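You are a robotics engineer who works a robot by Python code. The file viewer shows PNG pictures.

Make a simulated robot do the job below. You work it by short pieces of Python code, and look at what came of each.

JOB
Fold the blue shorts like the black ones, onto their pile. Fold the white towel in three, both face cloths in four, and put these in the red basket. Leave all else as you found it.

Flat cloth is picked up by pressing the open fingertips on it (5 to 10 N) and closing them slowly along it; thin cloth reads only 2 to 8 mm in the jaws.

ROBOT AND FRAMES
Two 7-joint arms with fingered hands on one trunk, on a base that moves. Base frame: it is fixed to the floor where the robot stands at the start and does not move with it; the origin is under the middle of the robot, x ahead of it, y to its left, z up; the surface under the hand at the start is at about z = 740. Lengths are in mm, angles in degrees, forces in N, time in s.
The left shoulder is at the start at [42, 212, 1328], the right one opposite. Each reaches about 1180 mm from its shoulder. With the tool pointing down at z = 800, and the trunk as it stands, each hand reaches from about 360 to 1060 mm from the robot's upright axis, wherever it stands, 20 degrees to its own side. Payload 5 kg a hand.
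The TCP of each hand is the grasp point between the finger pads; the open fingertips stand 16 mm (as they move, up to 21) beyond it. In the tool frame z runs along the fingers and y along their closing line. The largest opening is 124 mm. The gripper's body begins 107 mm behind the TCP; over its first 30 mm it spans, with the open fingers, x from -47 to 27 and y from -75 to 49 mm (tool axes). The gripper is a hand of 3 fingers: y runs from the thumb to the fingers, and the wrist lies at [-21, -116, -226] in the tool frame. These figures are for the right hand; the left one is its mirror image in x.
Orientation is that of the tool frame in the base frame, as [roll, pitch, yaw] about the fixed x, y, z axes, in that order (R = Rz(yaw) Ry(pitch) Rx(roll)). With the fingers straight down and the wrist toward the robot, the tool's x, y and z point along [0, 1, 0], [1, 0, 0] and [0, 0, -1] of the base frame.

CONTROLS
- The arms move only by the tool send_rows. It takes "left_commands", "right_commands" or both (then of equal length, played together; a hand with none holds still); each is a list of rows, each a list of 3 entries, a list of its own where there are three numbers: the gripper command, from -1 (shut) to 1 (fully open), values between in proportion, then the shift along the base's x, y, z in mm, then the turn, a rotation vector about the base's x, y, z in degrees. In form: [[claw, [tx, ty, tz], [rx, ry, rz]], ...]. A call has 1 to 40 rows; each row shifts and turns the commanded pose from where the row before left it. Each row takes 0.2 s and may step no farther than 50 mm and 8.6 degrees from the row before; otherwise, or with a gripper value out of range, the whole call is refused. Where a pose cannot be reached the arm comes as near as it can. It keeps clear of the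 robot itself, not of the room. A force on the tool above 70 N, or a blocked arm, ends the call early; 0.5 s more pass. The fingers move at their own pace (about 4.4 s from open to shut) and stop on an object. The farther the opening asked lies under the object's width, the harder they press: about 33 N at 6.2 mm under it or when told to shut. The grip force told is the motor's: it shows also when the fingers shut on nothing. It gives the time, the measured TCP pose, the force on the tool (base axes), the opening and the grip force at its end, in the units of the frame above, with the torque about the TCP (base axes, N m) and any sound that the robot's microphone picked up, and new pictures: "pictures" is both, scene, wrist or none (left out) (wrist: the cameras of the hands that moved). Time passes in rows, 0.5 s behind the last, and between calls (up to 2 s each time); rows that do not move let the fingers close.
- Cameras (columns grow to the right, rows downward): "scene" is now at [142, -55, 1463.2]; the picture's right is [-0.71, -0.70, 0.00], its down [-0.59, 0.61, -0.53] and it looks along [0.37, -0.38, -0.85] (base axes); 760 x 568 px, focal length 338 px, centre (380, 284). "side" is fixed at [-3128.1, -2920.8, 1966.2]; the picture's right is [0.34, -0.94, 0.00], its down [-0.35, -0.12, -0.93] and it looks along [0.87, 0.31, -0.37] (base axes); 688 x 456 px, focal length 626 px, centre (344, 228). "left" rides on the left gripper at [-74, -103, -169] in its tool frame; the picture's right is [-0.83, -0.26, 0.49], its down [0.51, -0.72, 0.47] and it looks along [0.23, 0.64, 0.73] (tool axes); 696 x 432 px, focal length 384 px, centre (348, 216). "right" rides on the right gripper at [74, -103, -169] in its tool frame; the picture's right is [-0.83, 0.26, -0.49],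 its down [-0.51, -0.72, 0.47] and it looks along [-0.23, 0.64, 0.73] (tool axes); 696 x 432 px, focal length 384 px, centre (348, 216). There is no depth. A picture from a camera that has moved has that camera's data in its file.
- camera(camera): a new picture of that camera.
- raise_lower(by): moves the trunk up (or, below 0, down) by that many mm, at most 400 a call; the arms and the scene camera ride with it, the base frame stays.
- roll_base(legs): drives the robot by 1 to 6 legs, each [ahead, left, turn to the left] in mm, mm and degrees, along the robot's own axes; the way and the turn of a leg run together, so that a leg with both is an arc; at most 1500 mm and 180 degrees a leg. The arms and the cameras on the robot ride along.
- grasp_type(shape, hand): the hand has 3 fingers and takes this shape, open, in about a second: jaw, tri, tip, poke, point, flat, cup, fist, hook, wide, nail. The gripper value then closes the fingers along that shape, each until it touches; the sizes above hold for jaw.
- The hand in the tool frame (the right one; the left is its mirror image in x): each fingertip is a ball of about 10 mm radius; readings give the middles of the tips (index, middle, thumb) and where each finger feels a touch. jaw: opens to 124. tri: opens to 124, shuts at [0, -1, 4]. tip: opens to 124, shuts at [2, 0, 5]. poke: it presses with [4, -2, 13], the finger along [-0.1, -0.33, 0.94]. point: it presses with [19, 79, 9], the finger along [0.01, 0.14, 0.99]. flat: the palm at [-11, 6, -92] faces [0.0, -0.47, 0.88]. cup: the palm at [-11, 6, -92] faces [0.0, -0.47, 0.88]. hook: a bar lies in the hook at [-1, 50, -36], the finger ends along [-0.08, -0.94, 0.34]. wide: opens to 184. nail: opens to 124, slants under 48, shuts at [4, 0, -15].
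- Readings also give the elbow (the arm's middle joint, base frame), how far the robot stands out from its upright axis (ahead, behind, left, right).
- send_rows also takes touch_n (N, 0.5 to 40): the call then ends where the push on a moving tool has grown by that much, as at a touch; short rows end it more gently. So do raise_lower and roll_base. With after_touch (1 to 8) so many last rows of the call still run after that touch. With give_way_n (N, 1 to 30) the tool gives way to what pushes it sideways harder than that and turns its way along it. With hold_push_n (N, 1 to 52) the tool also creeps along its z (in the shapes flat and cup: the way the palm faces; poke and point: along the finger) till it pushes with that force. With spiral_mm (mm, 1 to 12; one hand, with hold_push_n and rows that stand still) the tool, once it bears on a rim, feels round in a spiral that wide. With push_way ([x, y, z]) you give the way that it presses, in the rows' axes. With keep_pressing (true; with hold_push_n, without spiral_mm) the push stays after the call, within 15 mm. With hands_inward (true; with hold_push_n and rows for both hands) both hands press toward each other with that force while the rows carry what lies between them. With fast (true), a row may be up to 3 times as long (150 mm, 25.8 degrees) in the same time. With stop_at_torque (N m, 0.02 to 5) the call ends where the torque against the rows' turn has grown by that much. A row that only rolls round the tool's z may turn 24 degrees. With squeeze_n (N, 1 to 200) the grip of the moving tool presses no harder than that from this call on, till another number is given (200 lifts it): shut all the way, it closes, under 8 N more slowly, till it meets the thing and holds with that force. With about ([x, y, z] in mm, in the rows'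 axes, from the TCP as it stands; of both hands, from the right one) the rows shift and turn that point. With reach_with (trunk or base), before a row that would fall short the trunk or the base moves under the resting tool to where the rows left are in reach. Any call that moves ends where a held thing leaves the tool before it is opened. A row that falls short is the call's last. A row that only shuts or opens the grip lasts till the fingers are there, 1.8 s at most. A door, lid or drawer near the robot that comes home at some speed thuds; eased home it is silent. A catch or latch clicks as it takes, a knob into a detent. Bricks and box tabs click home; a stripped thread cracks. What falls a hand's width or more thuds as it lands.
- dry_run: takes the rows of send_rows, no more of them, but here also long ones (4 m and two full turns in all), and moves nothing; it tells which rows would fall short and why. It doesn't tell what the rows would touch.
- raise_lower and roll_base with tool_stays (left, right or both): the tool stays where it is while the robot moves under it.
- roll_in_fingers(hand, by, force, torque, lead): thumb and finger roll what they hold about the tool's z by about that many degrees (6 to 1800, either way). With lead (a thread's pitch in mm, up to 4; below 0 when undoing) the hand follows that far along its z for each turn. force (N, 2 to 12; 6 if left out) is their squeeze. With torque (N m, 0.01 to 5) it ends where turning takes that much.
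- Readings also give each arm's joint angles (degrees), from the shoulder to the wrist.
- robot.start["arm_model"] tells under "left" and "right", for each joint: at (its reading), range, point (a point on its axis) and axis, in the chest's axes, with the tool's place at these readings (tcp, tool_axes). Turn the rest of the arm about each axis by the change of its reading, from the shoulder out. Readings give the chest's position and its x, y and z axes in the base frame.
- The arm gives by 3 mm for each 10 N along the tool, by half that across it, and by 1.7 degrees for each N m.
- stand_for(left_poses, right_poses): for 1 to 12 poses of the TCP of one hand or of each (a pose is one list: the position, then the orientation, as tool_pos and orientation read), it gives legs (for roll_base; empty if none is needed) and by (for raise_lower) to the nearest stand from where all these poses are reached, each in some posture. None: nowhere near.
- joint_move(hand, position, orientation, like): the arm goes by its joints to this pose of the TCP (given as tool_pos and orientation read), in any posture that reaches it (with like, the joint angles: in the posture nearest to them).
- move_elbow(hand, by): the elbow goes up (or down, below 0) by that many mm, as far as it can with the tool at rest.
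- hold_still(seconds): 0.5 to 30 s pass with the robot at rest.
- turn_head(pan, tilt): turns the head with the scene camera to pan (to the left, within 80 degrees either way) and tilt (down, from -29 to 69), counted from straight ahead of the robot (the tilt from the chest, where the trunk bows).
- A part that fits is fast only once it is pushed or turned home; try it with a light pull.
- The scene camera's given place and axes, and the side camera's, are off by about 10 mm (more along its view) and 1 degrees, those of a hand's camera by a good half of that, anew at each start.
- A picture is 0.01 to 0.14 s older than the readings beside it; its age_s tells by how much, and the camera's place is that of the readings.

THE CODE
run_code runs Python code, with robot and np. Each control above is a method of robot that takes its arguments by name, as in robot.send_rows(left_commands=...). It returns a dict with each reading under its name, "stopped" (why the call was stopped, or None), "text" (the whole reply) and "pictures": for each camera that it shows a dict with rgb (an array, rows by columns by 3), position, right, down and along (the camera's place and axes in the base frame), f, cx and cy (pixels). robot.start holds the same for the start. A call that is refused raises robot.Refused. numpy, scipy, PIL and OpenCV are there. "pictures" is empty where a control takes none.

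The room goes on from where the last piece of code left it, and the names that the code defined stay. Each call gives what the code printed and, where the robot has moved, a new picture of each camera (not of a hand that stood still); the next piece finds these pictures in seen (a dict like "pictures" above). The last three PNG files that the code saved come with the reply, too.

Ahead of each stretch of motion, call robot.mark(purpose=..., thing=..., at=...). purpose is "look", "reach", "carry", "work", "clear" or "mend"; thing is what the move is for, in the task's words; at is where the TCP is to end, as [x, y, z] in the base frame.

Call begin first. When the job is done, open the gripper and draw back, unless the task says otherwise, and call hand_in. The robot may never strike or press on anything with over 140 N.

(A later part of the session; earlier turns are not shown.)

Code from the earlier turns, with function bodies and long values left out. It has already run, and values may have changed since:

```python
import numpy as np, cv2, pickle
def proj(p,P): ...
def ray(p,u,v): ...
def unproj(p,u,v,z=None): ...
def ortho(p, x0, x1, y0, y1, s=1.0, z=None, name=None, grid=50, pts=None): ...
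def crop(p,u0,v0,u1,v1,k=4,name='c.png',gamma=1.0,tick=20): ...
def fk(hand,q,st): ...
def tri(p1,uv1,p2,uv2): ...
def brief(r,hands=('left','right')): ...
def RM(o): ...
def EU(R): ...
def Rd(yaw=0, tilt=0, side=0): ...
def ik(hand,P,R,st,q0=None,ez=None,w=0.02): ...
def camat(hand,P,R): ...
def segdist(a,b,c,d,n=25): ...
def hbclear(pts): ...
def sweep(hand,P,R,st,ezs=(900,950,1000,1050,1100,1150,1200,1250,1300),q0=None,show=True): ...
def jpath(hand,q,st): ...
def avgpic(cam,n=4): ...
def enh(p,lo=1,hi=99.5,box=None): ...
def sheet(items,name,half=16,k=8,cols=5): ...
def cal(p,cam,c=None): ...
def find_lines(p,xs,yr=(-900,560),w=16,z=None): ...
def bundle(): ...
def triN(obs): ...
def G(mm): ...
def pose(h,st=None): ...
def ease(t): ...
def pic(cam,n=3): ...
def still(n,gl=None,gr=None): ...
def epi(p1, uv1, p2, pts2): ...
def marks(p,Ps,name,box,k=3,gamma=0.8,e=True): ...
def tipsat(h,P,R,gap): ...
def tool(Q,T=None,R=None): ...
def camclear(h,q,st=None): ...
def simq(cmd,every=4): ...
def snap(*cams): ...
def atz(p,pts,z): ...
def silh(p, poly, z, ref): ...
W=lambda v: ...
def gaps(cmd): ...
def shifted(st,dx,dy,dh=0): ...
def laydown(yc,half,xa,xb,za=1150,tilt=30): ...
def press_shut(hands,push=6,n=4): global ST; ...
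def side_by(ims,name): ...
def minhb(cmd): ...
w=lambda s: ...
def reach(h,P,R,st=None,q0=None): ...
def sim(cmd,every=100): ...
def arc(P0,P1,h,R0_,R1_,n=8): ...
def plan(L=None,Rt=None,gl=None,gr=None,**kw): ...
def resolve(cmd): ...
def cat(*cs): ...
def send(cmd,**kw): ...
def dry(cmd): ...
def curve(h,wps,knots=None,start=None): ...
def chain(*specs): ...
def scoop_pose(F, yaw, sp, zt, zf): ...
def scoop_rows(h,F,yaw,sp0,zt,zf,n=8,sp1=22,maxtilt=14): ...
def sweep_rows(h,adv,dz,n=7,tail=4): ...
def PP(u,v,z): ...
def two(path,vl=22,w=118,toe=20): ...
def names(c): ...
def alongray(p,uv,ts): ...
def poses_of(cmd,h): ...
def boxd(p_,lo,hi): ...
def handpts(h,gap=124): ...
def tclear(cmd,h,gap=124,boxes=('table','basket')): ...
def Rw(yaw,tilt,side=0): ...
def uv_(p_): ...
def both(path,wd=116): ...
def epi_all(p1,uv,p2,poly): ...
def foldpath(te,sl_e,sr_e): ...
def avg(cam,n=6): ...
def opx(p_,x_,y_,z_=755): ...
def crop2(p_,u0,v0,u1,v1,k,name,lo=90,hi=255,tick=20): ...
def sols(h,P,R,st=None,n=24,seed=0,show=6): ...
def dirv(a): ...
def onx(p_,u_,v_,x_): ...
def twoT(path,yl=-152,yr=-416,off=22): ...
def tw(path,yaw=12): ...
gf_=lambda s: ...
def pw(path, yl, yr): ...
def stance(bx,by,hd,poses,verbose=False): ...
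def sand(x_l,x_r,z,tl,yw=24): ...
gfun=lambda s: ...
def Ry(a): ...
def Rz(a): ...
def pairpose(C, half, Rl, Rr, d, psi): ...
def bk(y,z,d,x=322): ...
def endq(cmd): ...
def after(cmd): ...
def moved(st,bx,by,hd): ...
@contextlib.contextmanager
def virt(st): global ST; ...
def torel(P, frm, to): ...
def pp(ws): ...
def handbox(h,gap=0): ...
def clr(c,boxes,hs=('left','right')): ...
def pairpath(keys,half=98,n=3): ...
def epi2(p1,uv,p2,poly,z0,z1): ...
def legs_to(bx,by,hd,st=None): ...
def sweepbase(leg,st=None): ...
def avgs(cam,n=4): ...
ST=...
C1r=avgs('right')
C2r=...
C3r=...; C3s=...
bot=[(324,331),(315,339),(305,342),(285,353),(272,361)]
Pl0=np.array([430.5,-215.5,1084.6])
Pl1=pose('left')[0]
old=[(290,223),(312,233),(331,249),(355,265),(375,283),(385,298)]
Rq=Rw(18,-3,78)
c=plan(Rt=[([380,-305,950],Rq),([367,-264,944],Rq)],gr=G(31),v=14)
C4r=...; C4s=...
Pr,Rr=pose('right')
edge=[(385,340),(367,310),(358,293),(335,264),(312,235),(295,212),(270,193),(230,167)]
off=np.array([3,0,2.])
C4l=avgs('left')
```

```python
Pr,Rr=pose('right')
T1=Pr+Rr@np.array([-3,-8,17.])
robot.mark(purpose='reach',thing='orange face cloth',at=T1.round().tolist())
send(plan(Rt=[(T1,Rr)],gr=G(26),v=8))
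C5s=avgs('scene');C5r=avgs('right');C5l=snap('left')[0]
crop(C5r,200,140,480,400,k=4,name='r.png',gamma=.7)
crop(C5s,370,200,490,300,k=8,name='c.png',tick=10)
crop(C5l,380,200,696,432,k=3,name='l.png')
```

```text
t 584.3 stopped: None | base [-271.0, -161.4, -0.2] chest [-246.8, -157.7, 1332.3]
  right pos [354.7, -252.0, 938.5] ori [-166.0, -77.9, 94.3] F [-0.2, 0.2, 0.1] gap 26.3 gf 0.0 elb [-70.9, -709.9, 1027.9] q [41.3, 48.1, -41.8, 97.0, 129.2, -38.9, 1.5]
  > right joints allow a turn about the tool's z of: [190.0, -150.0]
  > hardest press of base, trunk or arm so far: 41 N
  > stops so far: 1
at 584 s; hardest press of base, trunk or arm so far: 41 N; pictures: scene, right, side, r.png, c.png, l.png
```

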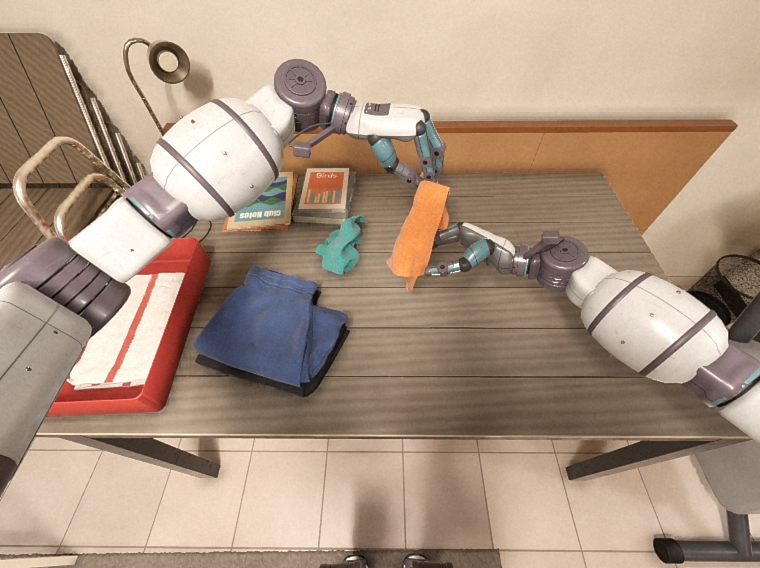

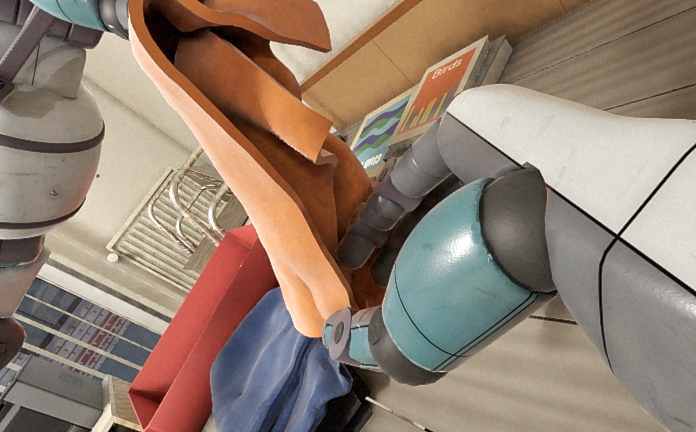

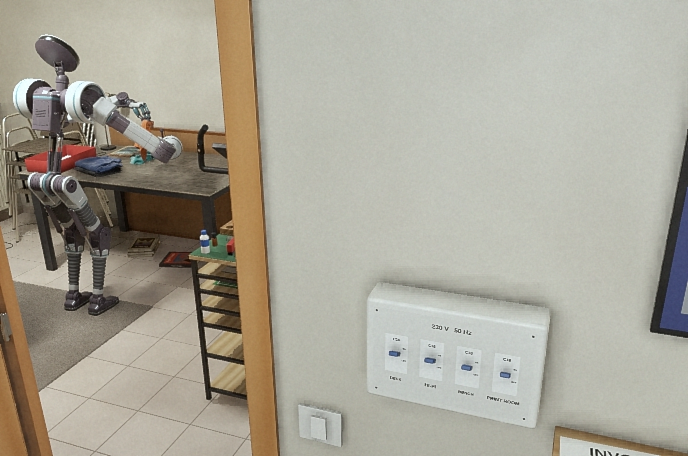

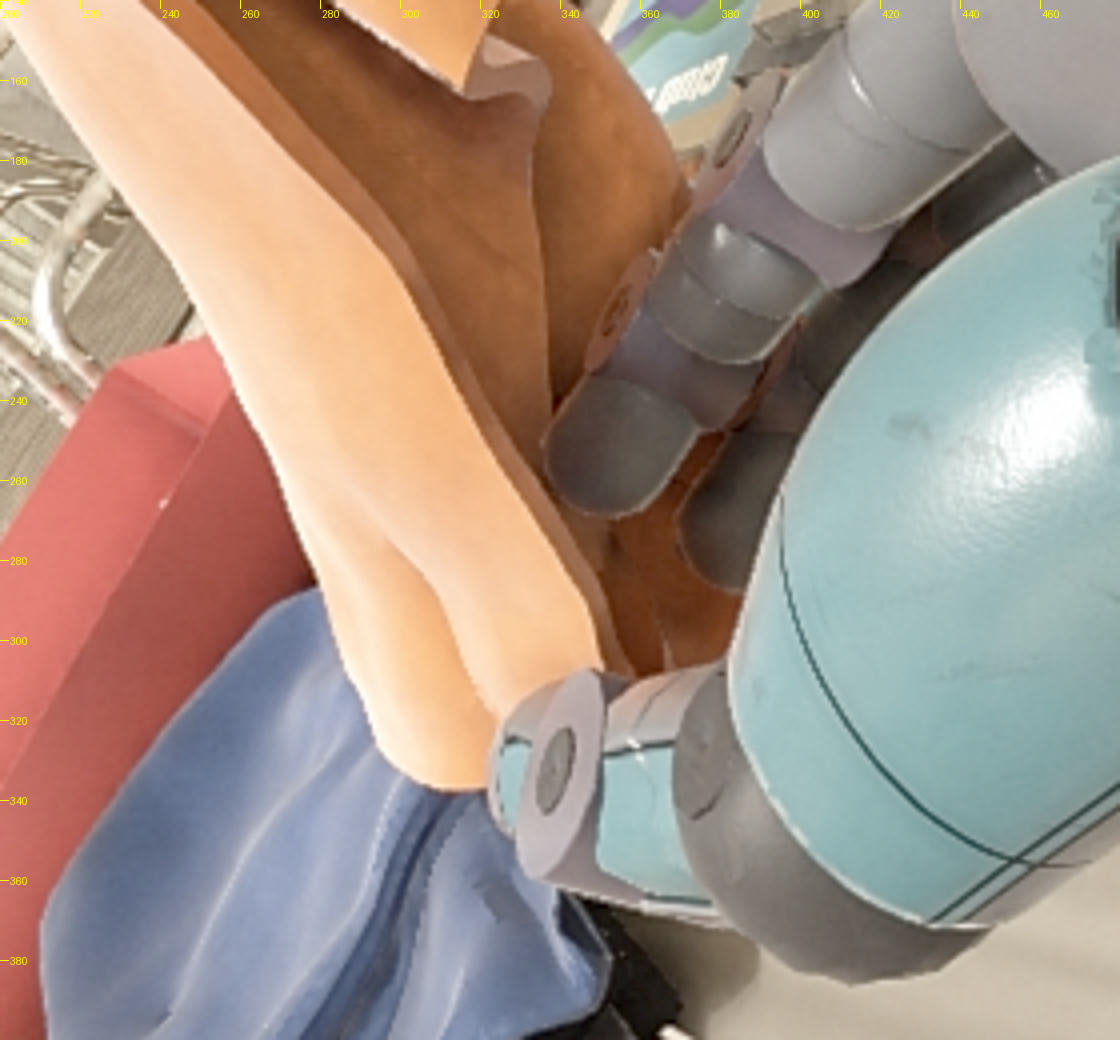

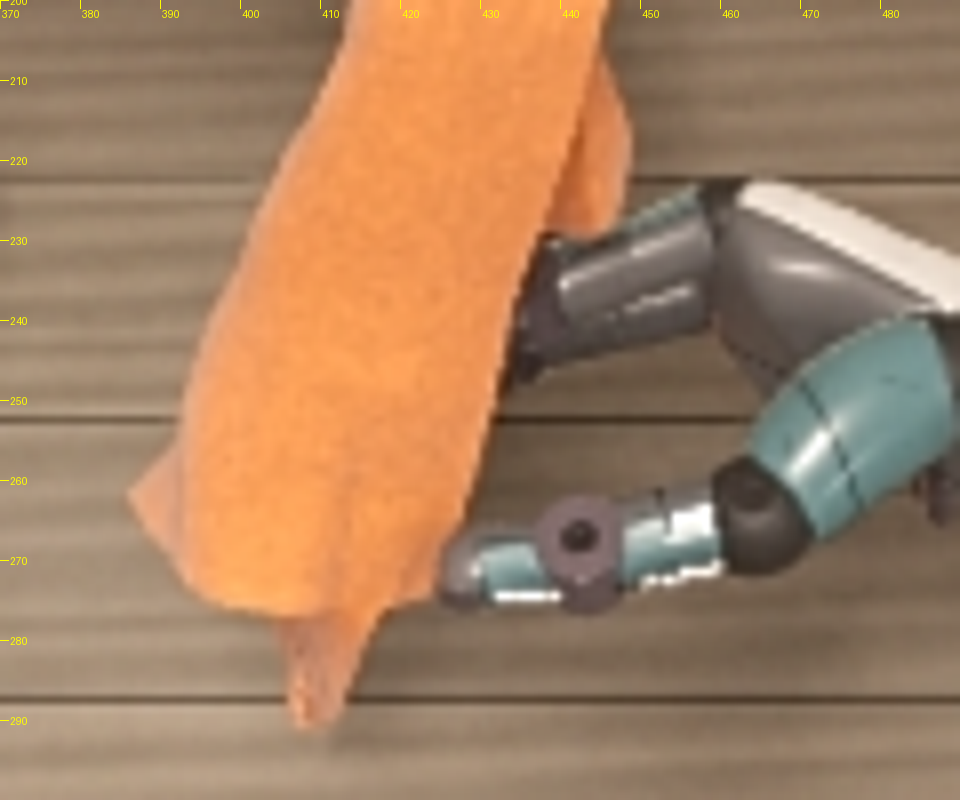

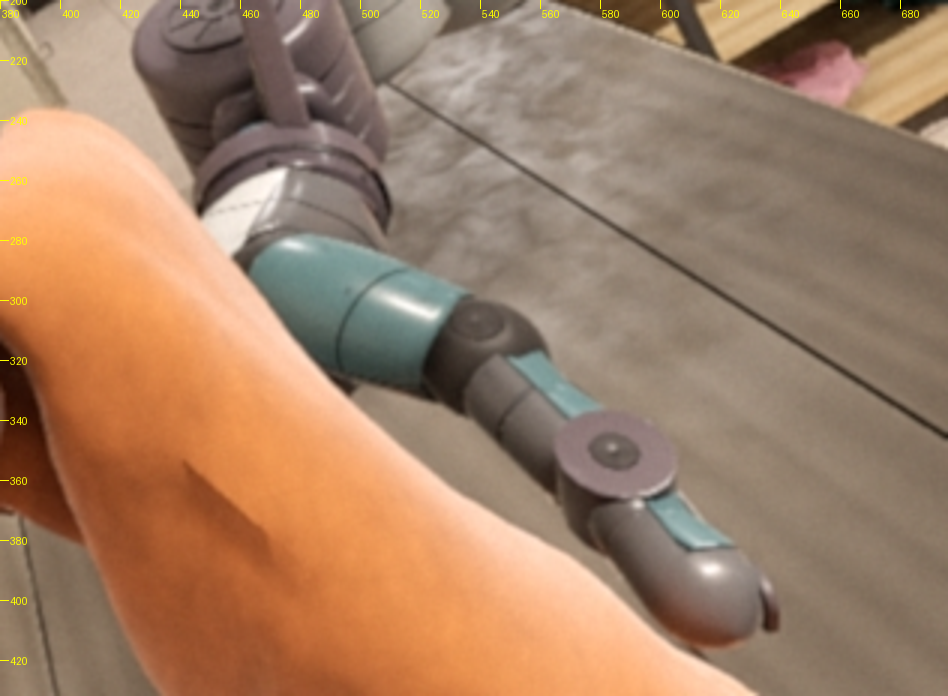

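```python
Pr,Rr=pose('right')
edge=[(365,330),(354,306),(349,290),(336,268),(321,245),(300,208),(275,183),(240,145)]
for uv in [(424.5,274),(425.5,268),(428.5,263),(431,253),(434,240),(438,228)]:
    q_,e=epi2(C5s,uv,C5r,edge,880,1050);print('edge',uv,q_,e,'tool',(Rr.T@(np.array(q_)+off-Pr)).round())
print(ST['right_fingertips'],[k for k in ST if 'touch' in k], ST['text'][:1500])
crop(C5r,300,150,420,320,k=7,name='r.png',gamma=.45)
```

```text
edge (424.5, 274) [335.0, -248.0, 918.0] 11.4 tool [-17. -14.  13.]
edge (425.5, 268) [342.0, -249.0, 928.0] 0.5 tool [-8. -8.  8.]
edge (428.5, 263) [345.0, -255.0, 940.0] 0.5 tool [ 3. -7. -1.]
edge (431, 253) [355.0, -258.0, 960.0] 0.1 tool [ 22.   0. -11.]
edge (434, 240) [364.0, -262.0, 986.0] 0.0 tool [ 46.   6. -23.]
edge (438, 228) [369.0, -267.0, 1014.0] 0.4 tool [ 72.   8. -35.]
[[8.1, 22.5, 4.8], [-15.8, 22.9, 4.7], [-0.3, -23.8, 3.2]] [] time_s: 584.3
left_tool_pos: [429.1, -250.2, 1085.7]
left_orientation: [144.9, 0.2, -9.1]
left_force: [0.1, 0.4, -0.6]
left_moment: [-0.03, 0.05, 0.06]
left_finger_gap: 0.0
left_grasp_force: 32.8
left_shape: jaw
left_fingertips: [[-8.2, 1.7, 5.0], [10.5, 1.2, 4.5], [-2.2, -19.8, 4.5]]
left_joint angles: [76.7, 28.4, -56.3, 84.8, 121.7, -61.7, -63.3]
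left_elbow: [158.1, 253.0, 1119.0]
right_tool_pos: [354.7, -252.0, 938.5]
right_orientation: [-166.0, -77.9, 94.3]
right_force: [-0.2, 0.2, 0.1]
right_moment: [0.0, 0.01, -0.02]
right_finger_gap: 26.3
right_grasp_force: 0.0
right_shape: jaw
right_fingertips: [[8.1, 22.5, 4.8], [-15.8, 22.9, 4.7], [-0.3, -23.8, 3.2]]
right_joint angles: [41.3, 48.1, -41.8, 97.0, 129.2, -38.9, 1.5]
right_elbow: [-70.9, -709.9, 1027.9]
right joints allow a turn about the tool's z of: [190.0, -150.0]
trunk travel left (down, up): [-512.0, 52.0]
robot x, y, heading: [-271.0, -161.4, -0.2]
stands out: [820.0, 260.0, 510.0, 650.0]
chest position: [-246.8, -157.7, 1332.3]
chest axes: [[0.9526, -0.0048, -0.3042], [0.005, 1.0, 0.0], [0.3042, -0.0016, 0.9526]]
head pan, tilt: [0.0, 54.0]
hardest press of base, trunk or arm so far: 41 N
stops so far: 1
at 584 s; hardest press of base, trunk or arm so far: 41 N; pictures: r.png
```

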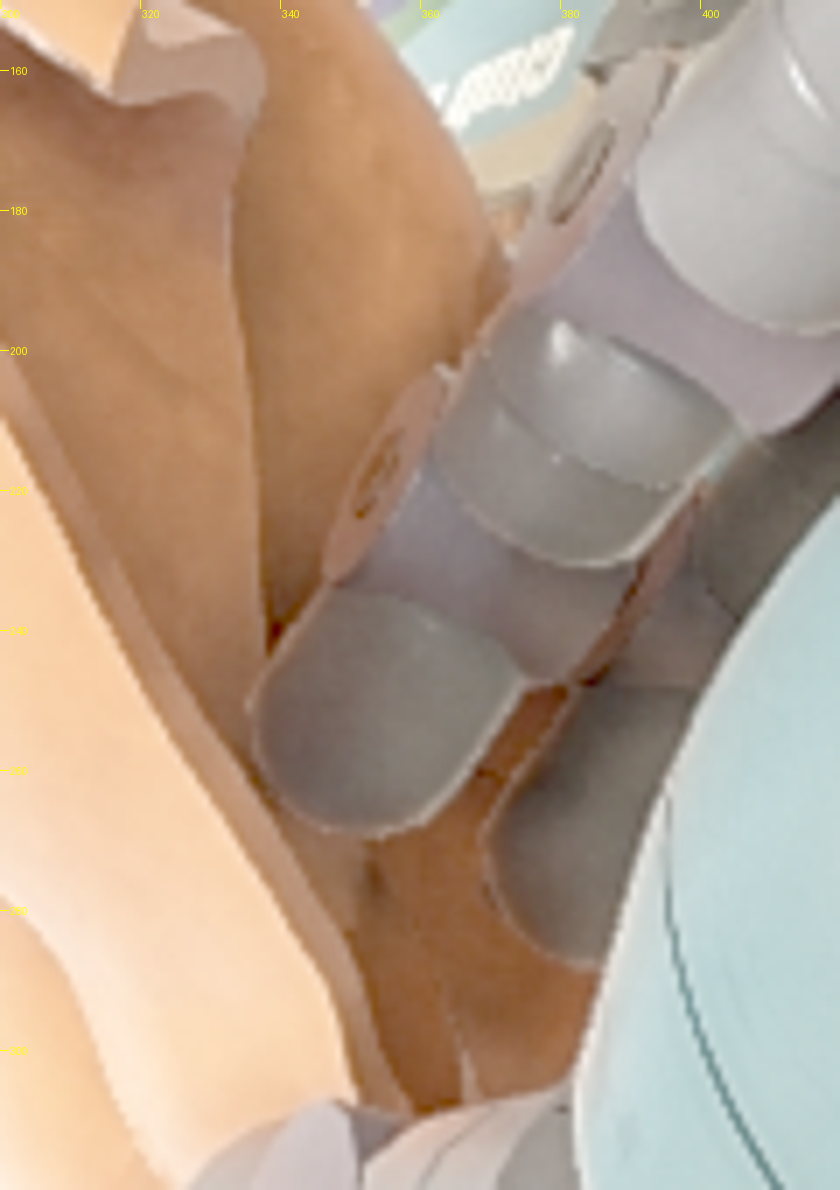

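```python
Pr,Rr=pose('right')
Fm=Pr+Rr@np.array([-4,23,5.])
R2=Rz(-26)@Rr
T2=Fm+Rr@np.array([0,-7,0.])-R2@np.array([-4,23,5.])
print(T2)
c=plan(Rt=[(T2,R2)],w=6)
if sim(c):
    robot.mark(purpose='reach',thing='orange face cloth',at=T2.round().tolist())
    send(c)
    C6s=avgs('scene');C6r=avgs('right')
    crop(C6r,200,140,480,400,k=4,name='r.png',gamma=.6)
    crop(C6s,370,200,490,300,k=8,name='c.png',tick=10)
```

```text
[ 345.33128148 -244.13751777  938.85497924]
   right 5 [ 345. -244.  939.] [ 44.  59. -61. 114. 127.   6.  11.] elb [ -91. -763. 1088.]
  rows 6 {'err': 0, 'hb': 231, 'arms': 91, 'cam': 86, 'low': 164}
t 586.0 stopped: None | base [-271.0, -161.4, -0.2] chest [-246.7, -157.7, 1332.3]
  right pos [345.4, -244.0, 938.3] ori [-165.8, -77.7, 68.2] F [-0.1, 0.2, 0.2] gap 26.3 gf 0.1 elb [-82.0, -766.0, 1100.0] q [47.7, 59.6, -64.7, 113.7, 120.3, 7.4, 19.2]
  > right joints allow a turn about the tool's z of: [60.0, 0.0]
  > hardest press of base, trunk or arm so far: 41 N
  > stops so far: 1
at 587 s; hardest press of base, trunk or arm so far: 41 N; pictures: scene, right, side, r.png, c.png
```

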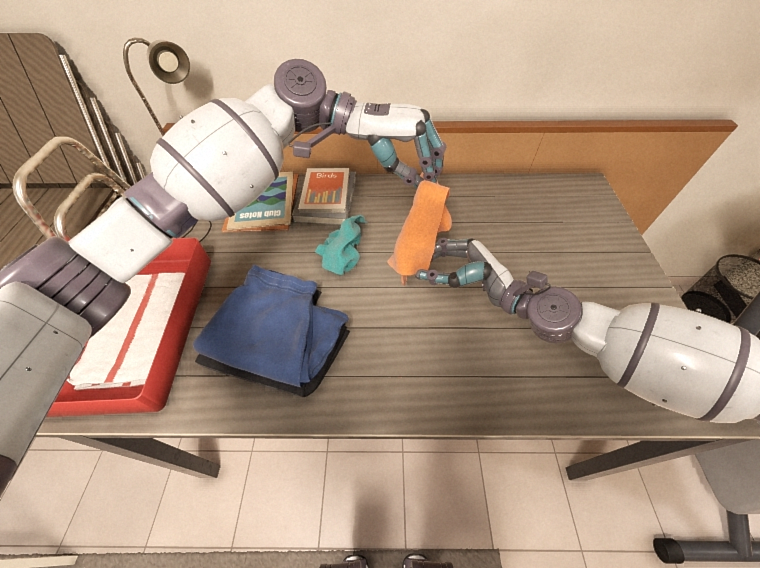

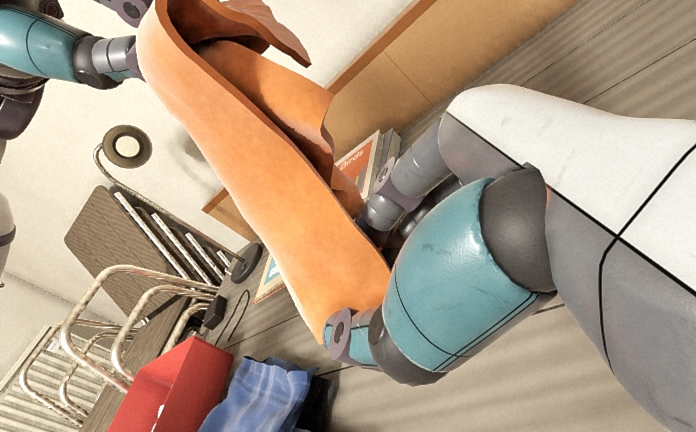

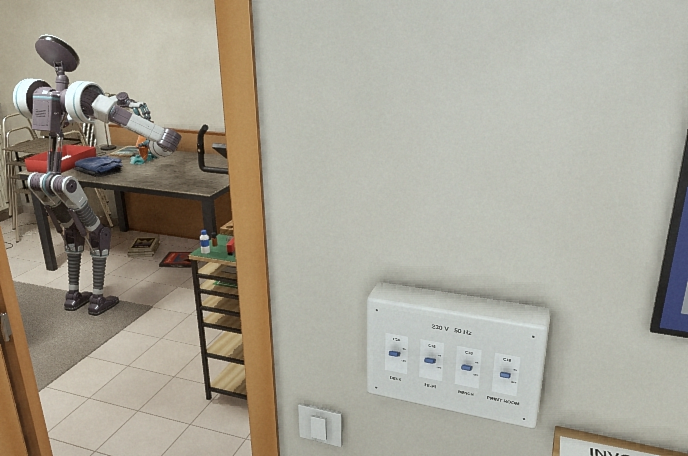

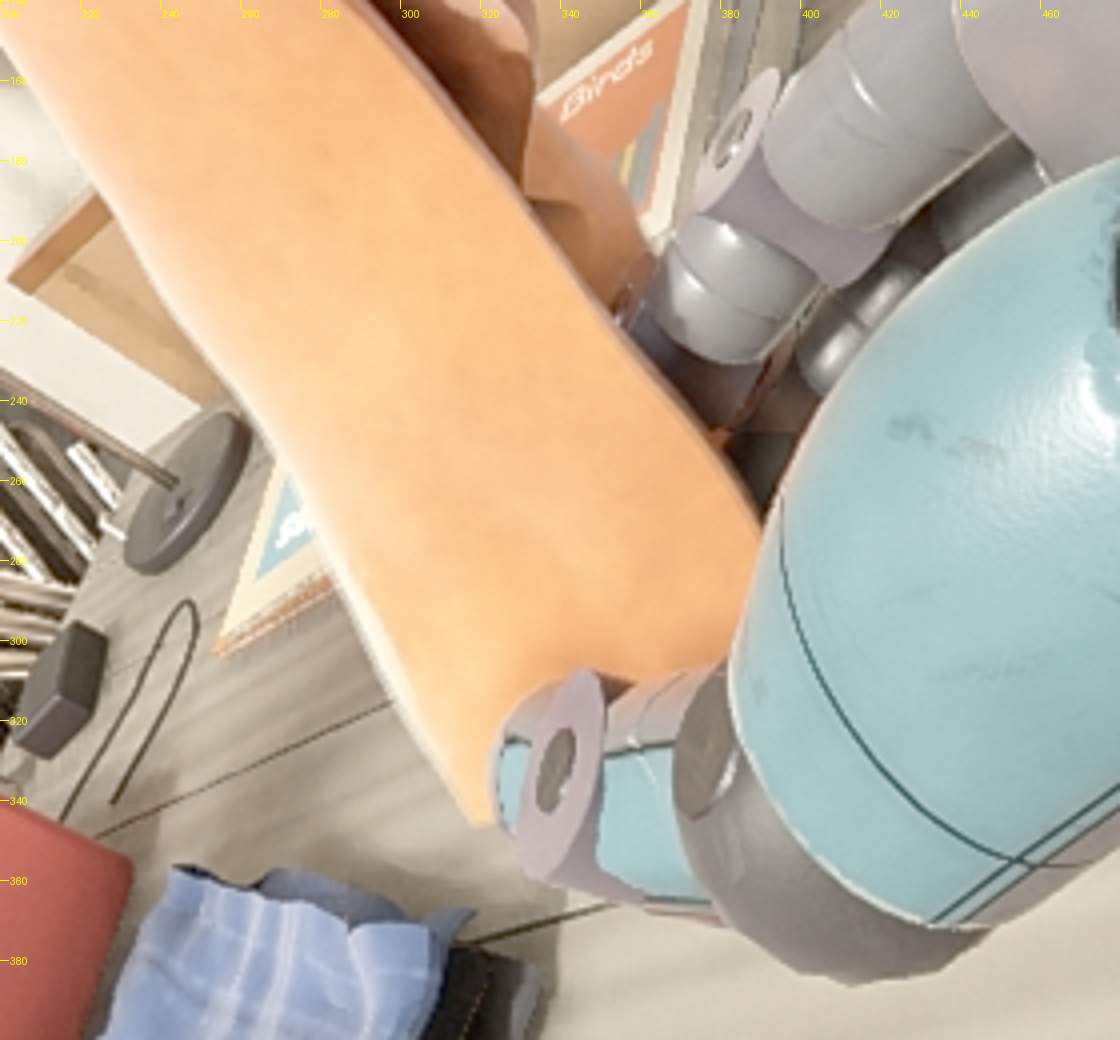

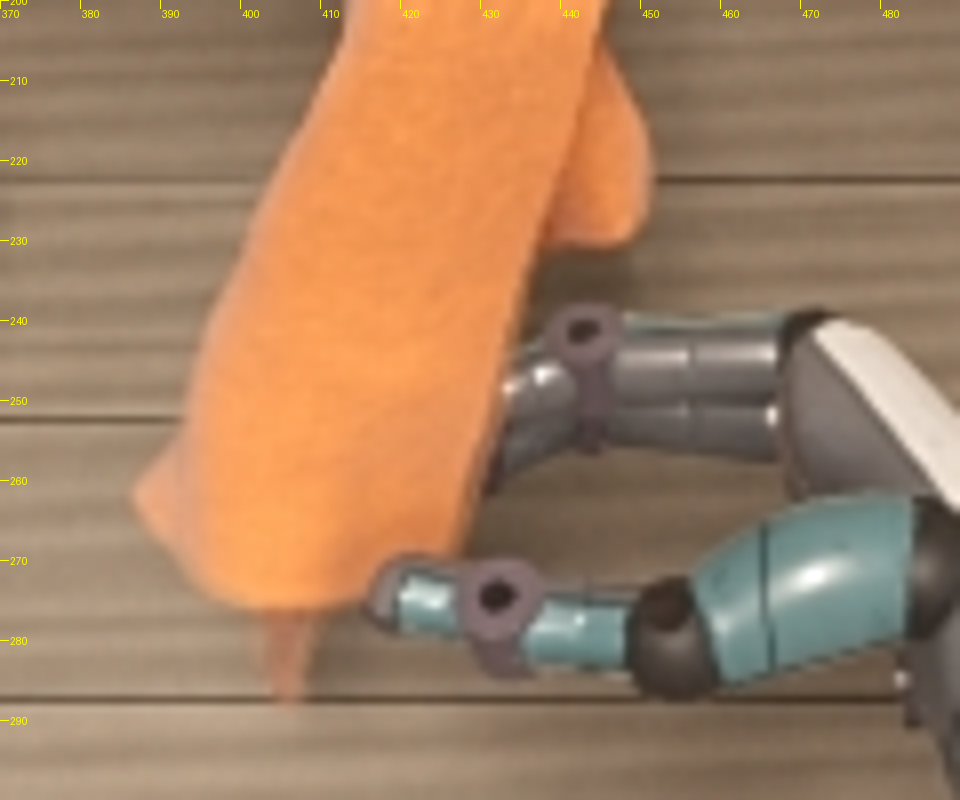

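```python
robot.mark(purpose='reach',thing='orange face cloth',at=[345,-244,938])
send({'right_commands':[[-1,[0,0,0],[0,0,0]]]})
print(ST['right_fingertips'])
C7s=avgs('scene');C7r=avgs('right')
crop(C7r,200,140,480,400,k=4,name='r.png',gamma=.6)
crop(C7s,370,200,490,300,k=8,name='c.png',tick=10)
```

```text
t 589.9 stopped: None | base [-271.0, -161.4, -0.2] chest [-246.8, -157.7, 1332.4]
  right pos [345.5, -243.7, 938.7] ori [-165.7, -77.7, 68.3] F [0.0, 0.1, 0.4] gap 0.0 gf 32.4 elb [-82.0, -766.0, 1100.0] q [47.7, 59.5, -64.6, 113.7, 120.2, 7.2, 19.2]
  > right joints allow a turn about the tool's z of: [60.0, 0.0]
  > hardest press of base, trunk or arm so far: 41 N
  > stops so far: 1
[[9.1, 4.8, 5.7], [-15.4, 0.7, 3.0], [-0.3, -11.0, 3.3]]
at 590 s; hardest press of base, trunk or arm so far: 41 N; pictures: scene, right, side, r.png, c.png
```

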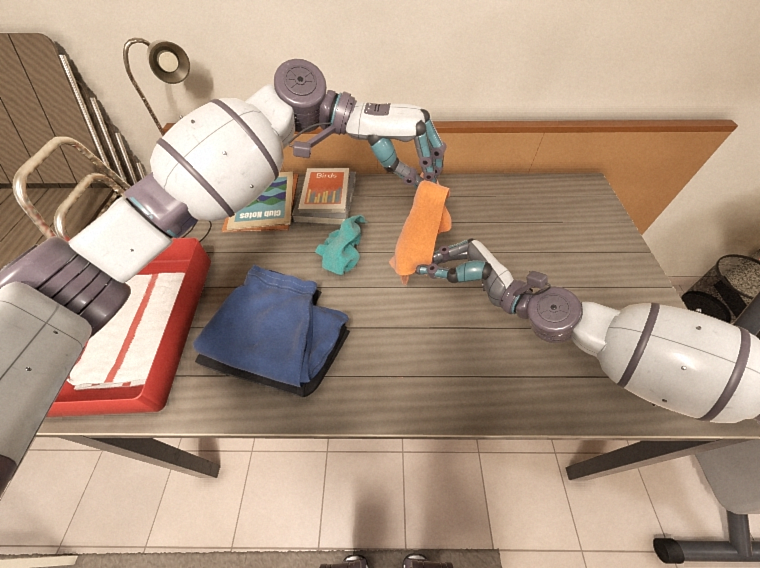

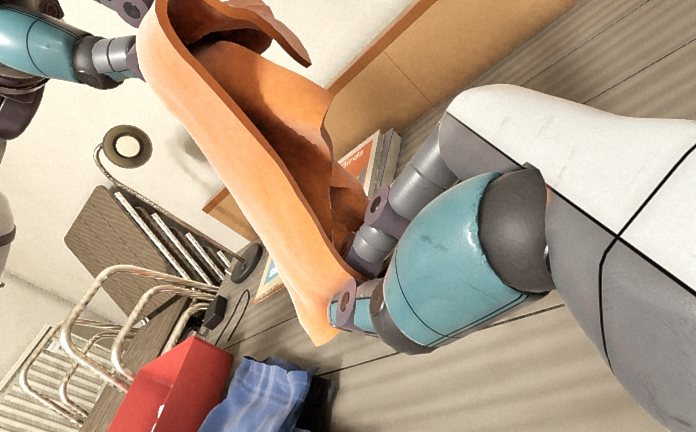

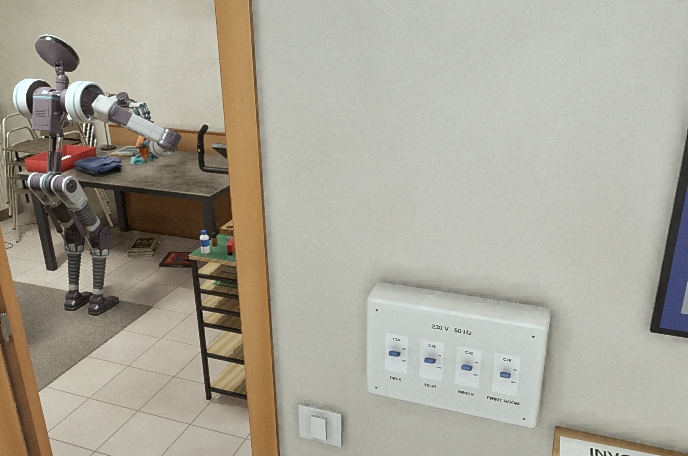

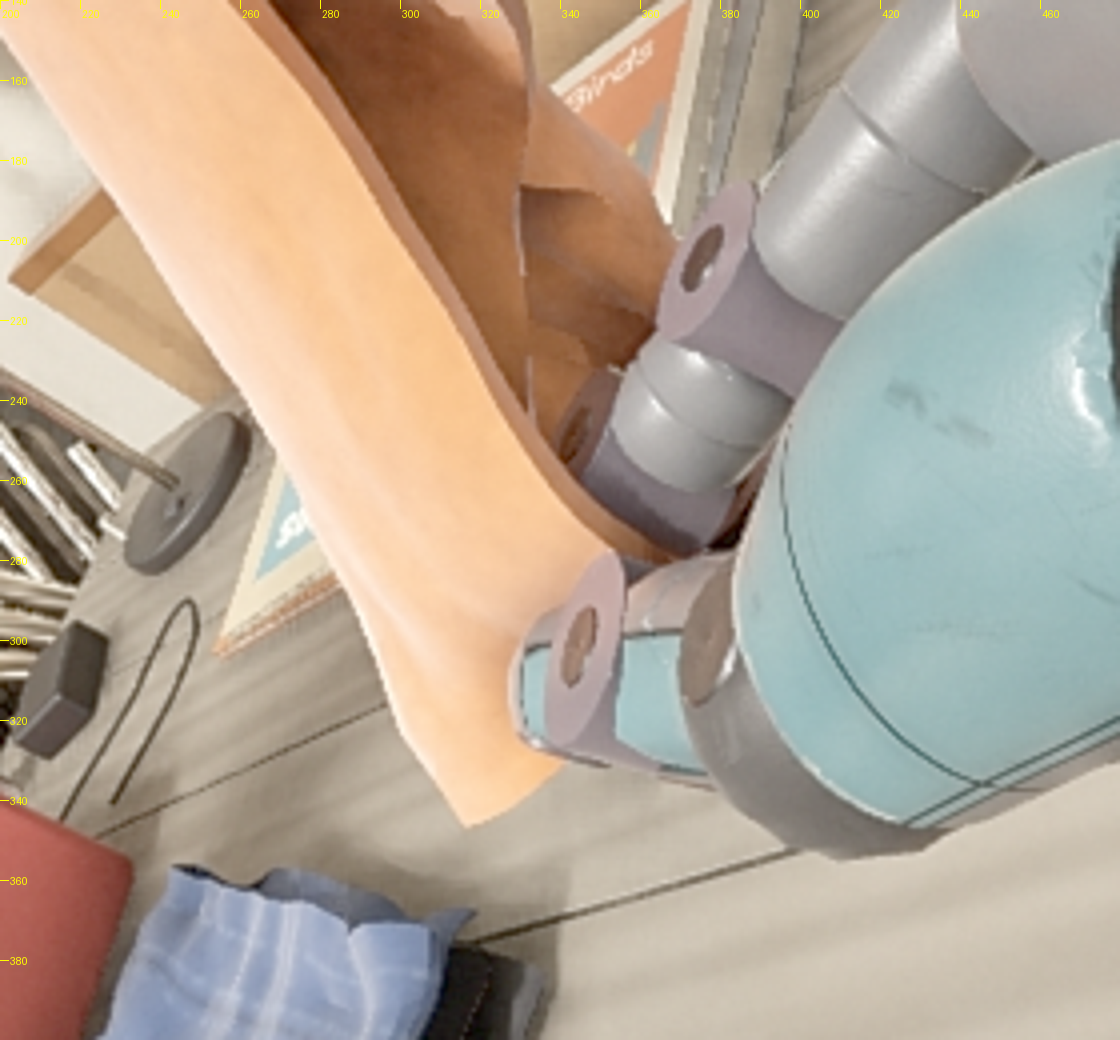

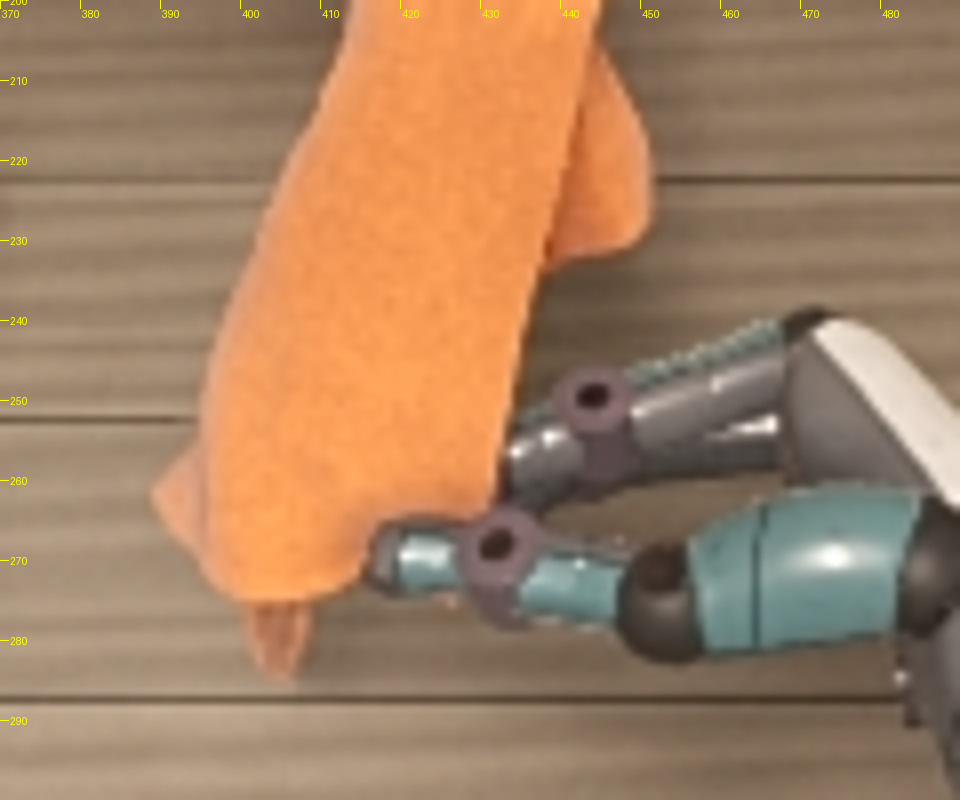

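```python
c=plan(L=[([420,-195,1055],Rw(-80,35,-5)),([392,-200,1025],Rw(-55,35,-15))],Rt=[([352,-300,1020],Rw(-6,8,45)),([370,-330,1120],Rw(0,25,8))],v=30,w=7.5)
ok=sim(c,4)
pl=poses_of(c,'left');pr=poses_of(c,'right')
print([round(np.linalg.norm(a[0]-b[0])) for a,b in zip(pl,pr)])
print(dry(c))
```

```text
left 3 [ 426. -214. 1070.] [ 74.  34. -56.  91. 120. -55. -58.] elb [ 127.  297. 1111.]
   right 3 [ 348. -274.  975.] [ 83.  67. -99. 121. 152.  17. -10.] elb [ -34. -797. 1231.]
   left 7 [ 415. -195. 1046.] [ 70.  41. -58. 100. 113. -40. -45.] elb [  88.  343. 1108.]
   right 7 [ 357. -310. 1029.] [ 133.   59. -146.  129.  163.   33.  -23.] elb [  17. -773. 1410.]
   left 11 [ 396. -199. 1028.] [ 70.  46. -65. 108.  97. -25. -22.] elb [  67.  372. 1119.]
   right 11 [ 360. -341. 1063.] [ 134.   60. -146.  136.  163.   54.  -47.] elb [  10. -776. 1414.]
   left 13 [ 392. -200. 1025.] [ 70.  46. -66. 109.  92. -23. -15.] elb [  64.  375. 1121.]
   right 13 [ 360. -346. 1071.] [ 135.   60. -146.  137.  163.   58.  -51.] elb [  11. -775. 1416.]
  rows 14 {'err': np.float64(52.3), 'hb': 207, 'arms': 84, 'cam': 41, 'low': 180}
[166, 158, 146, 137, 133, 131, 128, 129, 133, 140, 148, 156, 161, 163]
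14 rows: right hand would fall short: row 8, 9, 10, 11, 12, 13 (row 8: joint 3, 5 at its end (1 is at the shoulder); short by 20.0 mm and 7.0 degrees; another posture of the arm reaches the last pose; with reach_with the robot looks for a place from which the rows are in reach)
False
at 590 s; hardest press of base, trunk or arm so far: 41 N; pictures: scene, side
```

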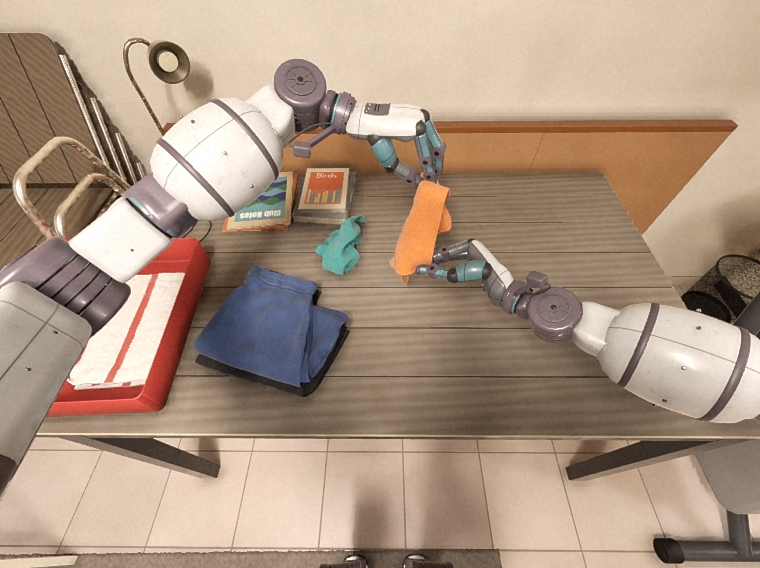

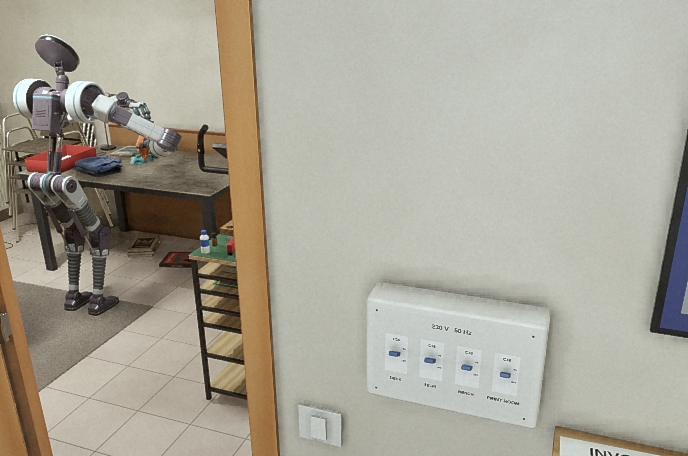

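```python
c=plan(L=[([426,-222,1075],Rw(-92,35,-2)),([420,-190,1055],Rw(-75,35,-8)),([410,-195,1025],Rw(-55,35,-15))],
       Rt=[([362,-262,960],Rw(12,0,68)),([378,-305,1030],Rw(16,10,42)),([390,-325,1120],Rw(8,22,10))],v=30,w=7.0,knots=[0,.25,.6,1])
ok=sim(c,3)
pl=poses_of(c,'left');pr=poses_of(c,'right')
print([round(np.linalg.norm(a[0]-b[0])) for a,b in zip(pl,pr)])
print(dry(c))
```

```text
left 2 [ 428. -241. 1083.] [ 76.  30. -56.  86. 121. -60. -62.] elb [ 151.  264. 1118.]
   right 2 [ 351. -248.  943.] [ 45.  58. -58. 111. 119.  -4.  17.] elb [ -85. -762. 1090.]
   left 5 [ 426. -219. 1074.] [ 74.  34. -56.  90. 120. -56. -58.] elb [ 131.  292. 1113.]
   right 5 [ 363. -265.  964.] [ 51.  58. -54. 106. 119. -24.  10.] elb [ -58. -759. 1104.]
   left 8 [ 422. -194. 1061.] [ 72.  39. -57.  96. 117. -47. -51.] elb [ 103.  327. 1111.]
   right 8 [ 374. -295. 1008.] [ 62.  64. -60. 112.  98. -25.  24.] elb [ -49. -785. 1168.]
   left 11 [ 417. -190. 1047.] [ 70.  42. -59. 101. 111. -37. -41.] elb [  84.  350. 1112.]
   right 11 [ 382. -313. 1056.] [ 66.  66. -57. 121.  64. -35.  49.] elb [ -51. -795. 1193.]
   left 14 [ 412. -193. 1031.] [ 70.  45. -63. 105. 102. -27. -28.] elb [  72.  366. 1118.]
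   right 14 [ 388. -323. 1103.] [ 69.  64. -54. 129.  40. -53.  62.] elb [ -33. -787. 1193.]
   left 17 [ 410. -195. 1025.] [ 71.  45. -66. 106.  96. -24. -20.] elb [  70.  371. 1121.]
   right 17 [ 390. -325. 1120.] [ 71.  62. -54. 132.  34. -61.  64.] elb [ -19. -780. 1192.]
  rows 18 {'err': 0, 'hb': 202, 'arms': 67, 'cam': 49, 'low': 176}
[168, 165, 160, 153, 143, 134, 127, 123, 123, 125, 125, 129, 135, 143, 151, 157, 161, 162]
18 rows: every row is in reach
True
at 590 s; hardest press of base, trunk or arm so far: 41 N; pictures: scene, side
```

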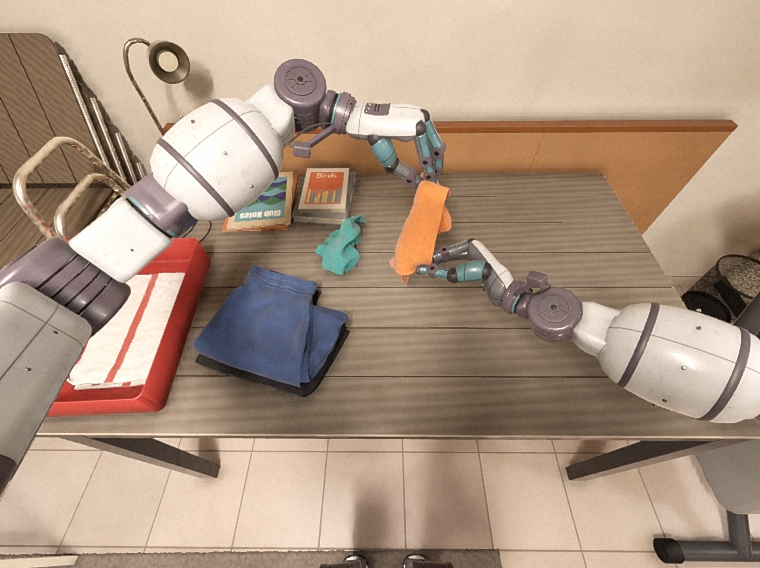

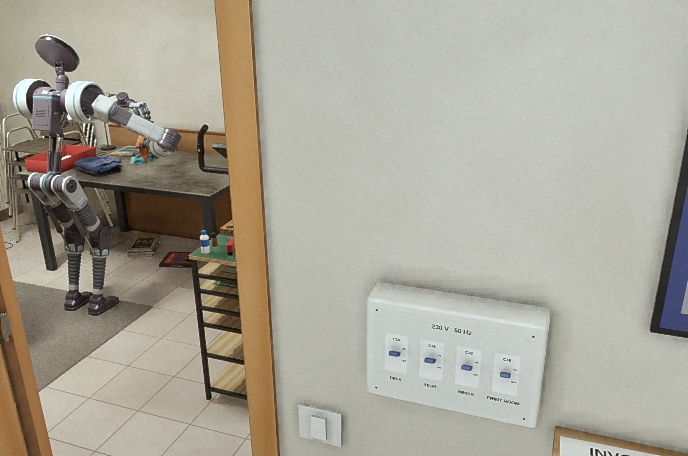

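```python
robot.mark(purpose='work',thing='orange face cloth',at=[390,-325,1120])
send(c)
print(ST['right_fingertips'],ST['left_fingertips'])
D1s=avgs('scene');D1r=snap('right')[0];D1l=snap('left')[0]
crop(D1s,370,140,520,300,k=6,name='c.png',tick=10)
```

```text
t 593.9 stopped: None | base [-271.0, -161.4, -0.2] chest [-247.0, -157.7, 1333.0]
  left pos [410.3, -195.1, 1025.2] ori [144.3, 12.3, 26.2] F [0.2, -0.2, 0.2] gap 0.0 gf 33.2 elb [71.8, 370.9, 1126.2] q [71.3, 45.6, -66.6, 106.2, 97.1, -23.3, -20.4]
  right pos [389.7, -325.6, 1119.6] ori [157.5, -9.3, 102.0] F [0.0, 0.6, -0.7] gap 0.0 gf 33.2 elb [-20.0, -781.9, 1199.0] q [71.6, 62.7, -56.0, 131.5, 33.7, -60.0, 64.3]
  > left joints allow a turn about the tool's z of: [170.0, 0.0]
  > right joints allow a turn about the tool's z of: [110.0, -230.0]
  > hardest press of base, trunk or arm so far: 41 N
  > stops so far: 1
[[9.1, 4.8, 5.7], [-15.4, 0.7, 3.0], [0.7, -10.3, 3.8]] [[-8.2, 1.7, 5.0], [10.8, 2.1, 5.4], [-1.2, -19.5, 2.4]]
at 595 s; hardest press of base, trunk or arm so far: 41 N; pictures: scene, right, left, side, c.png
```

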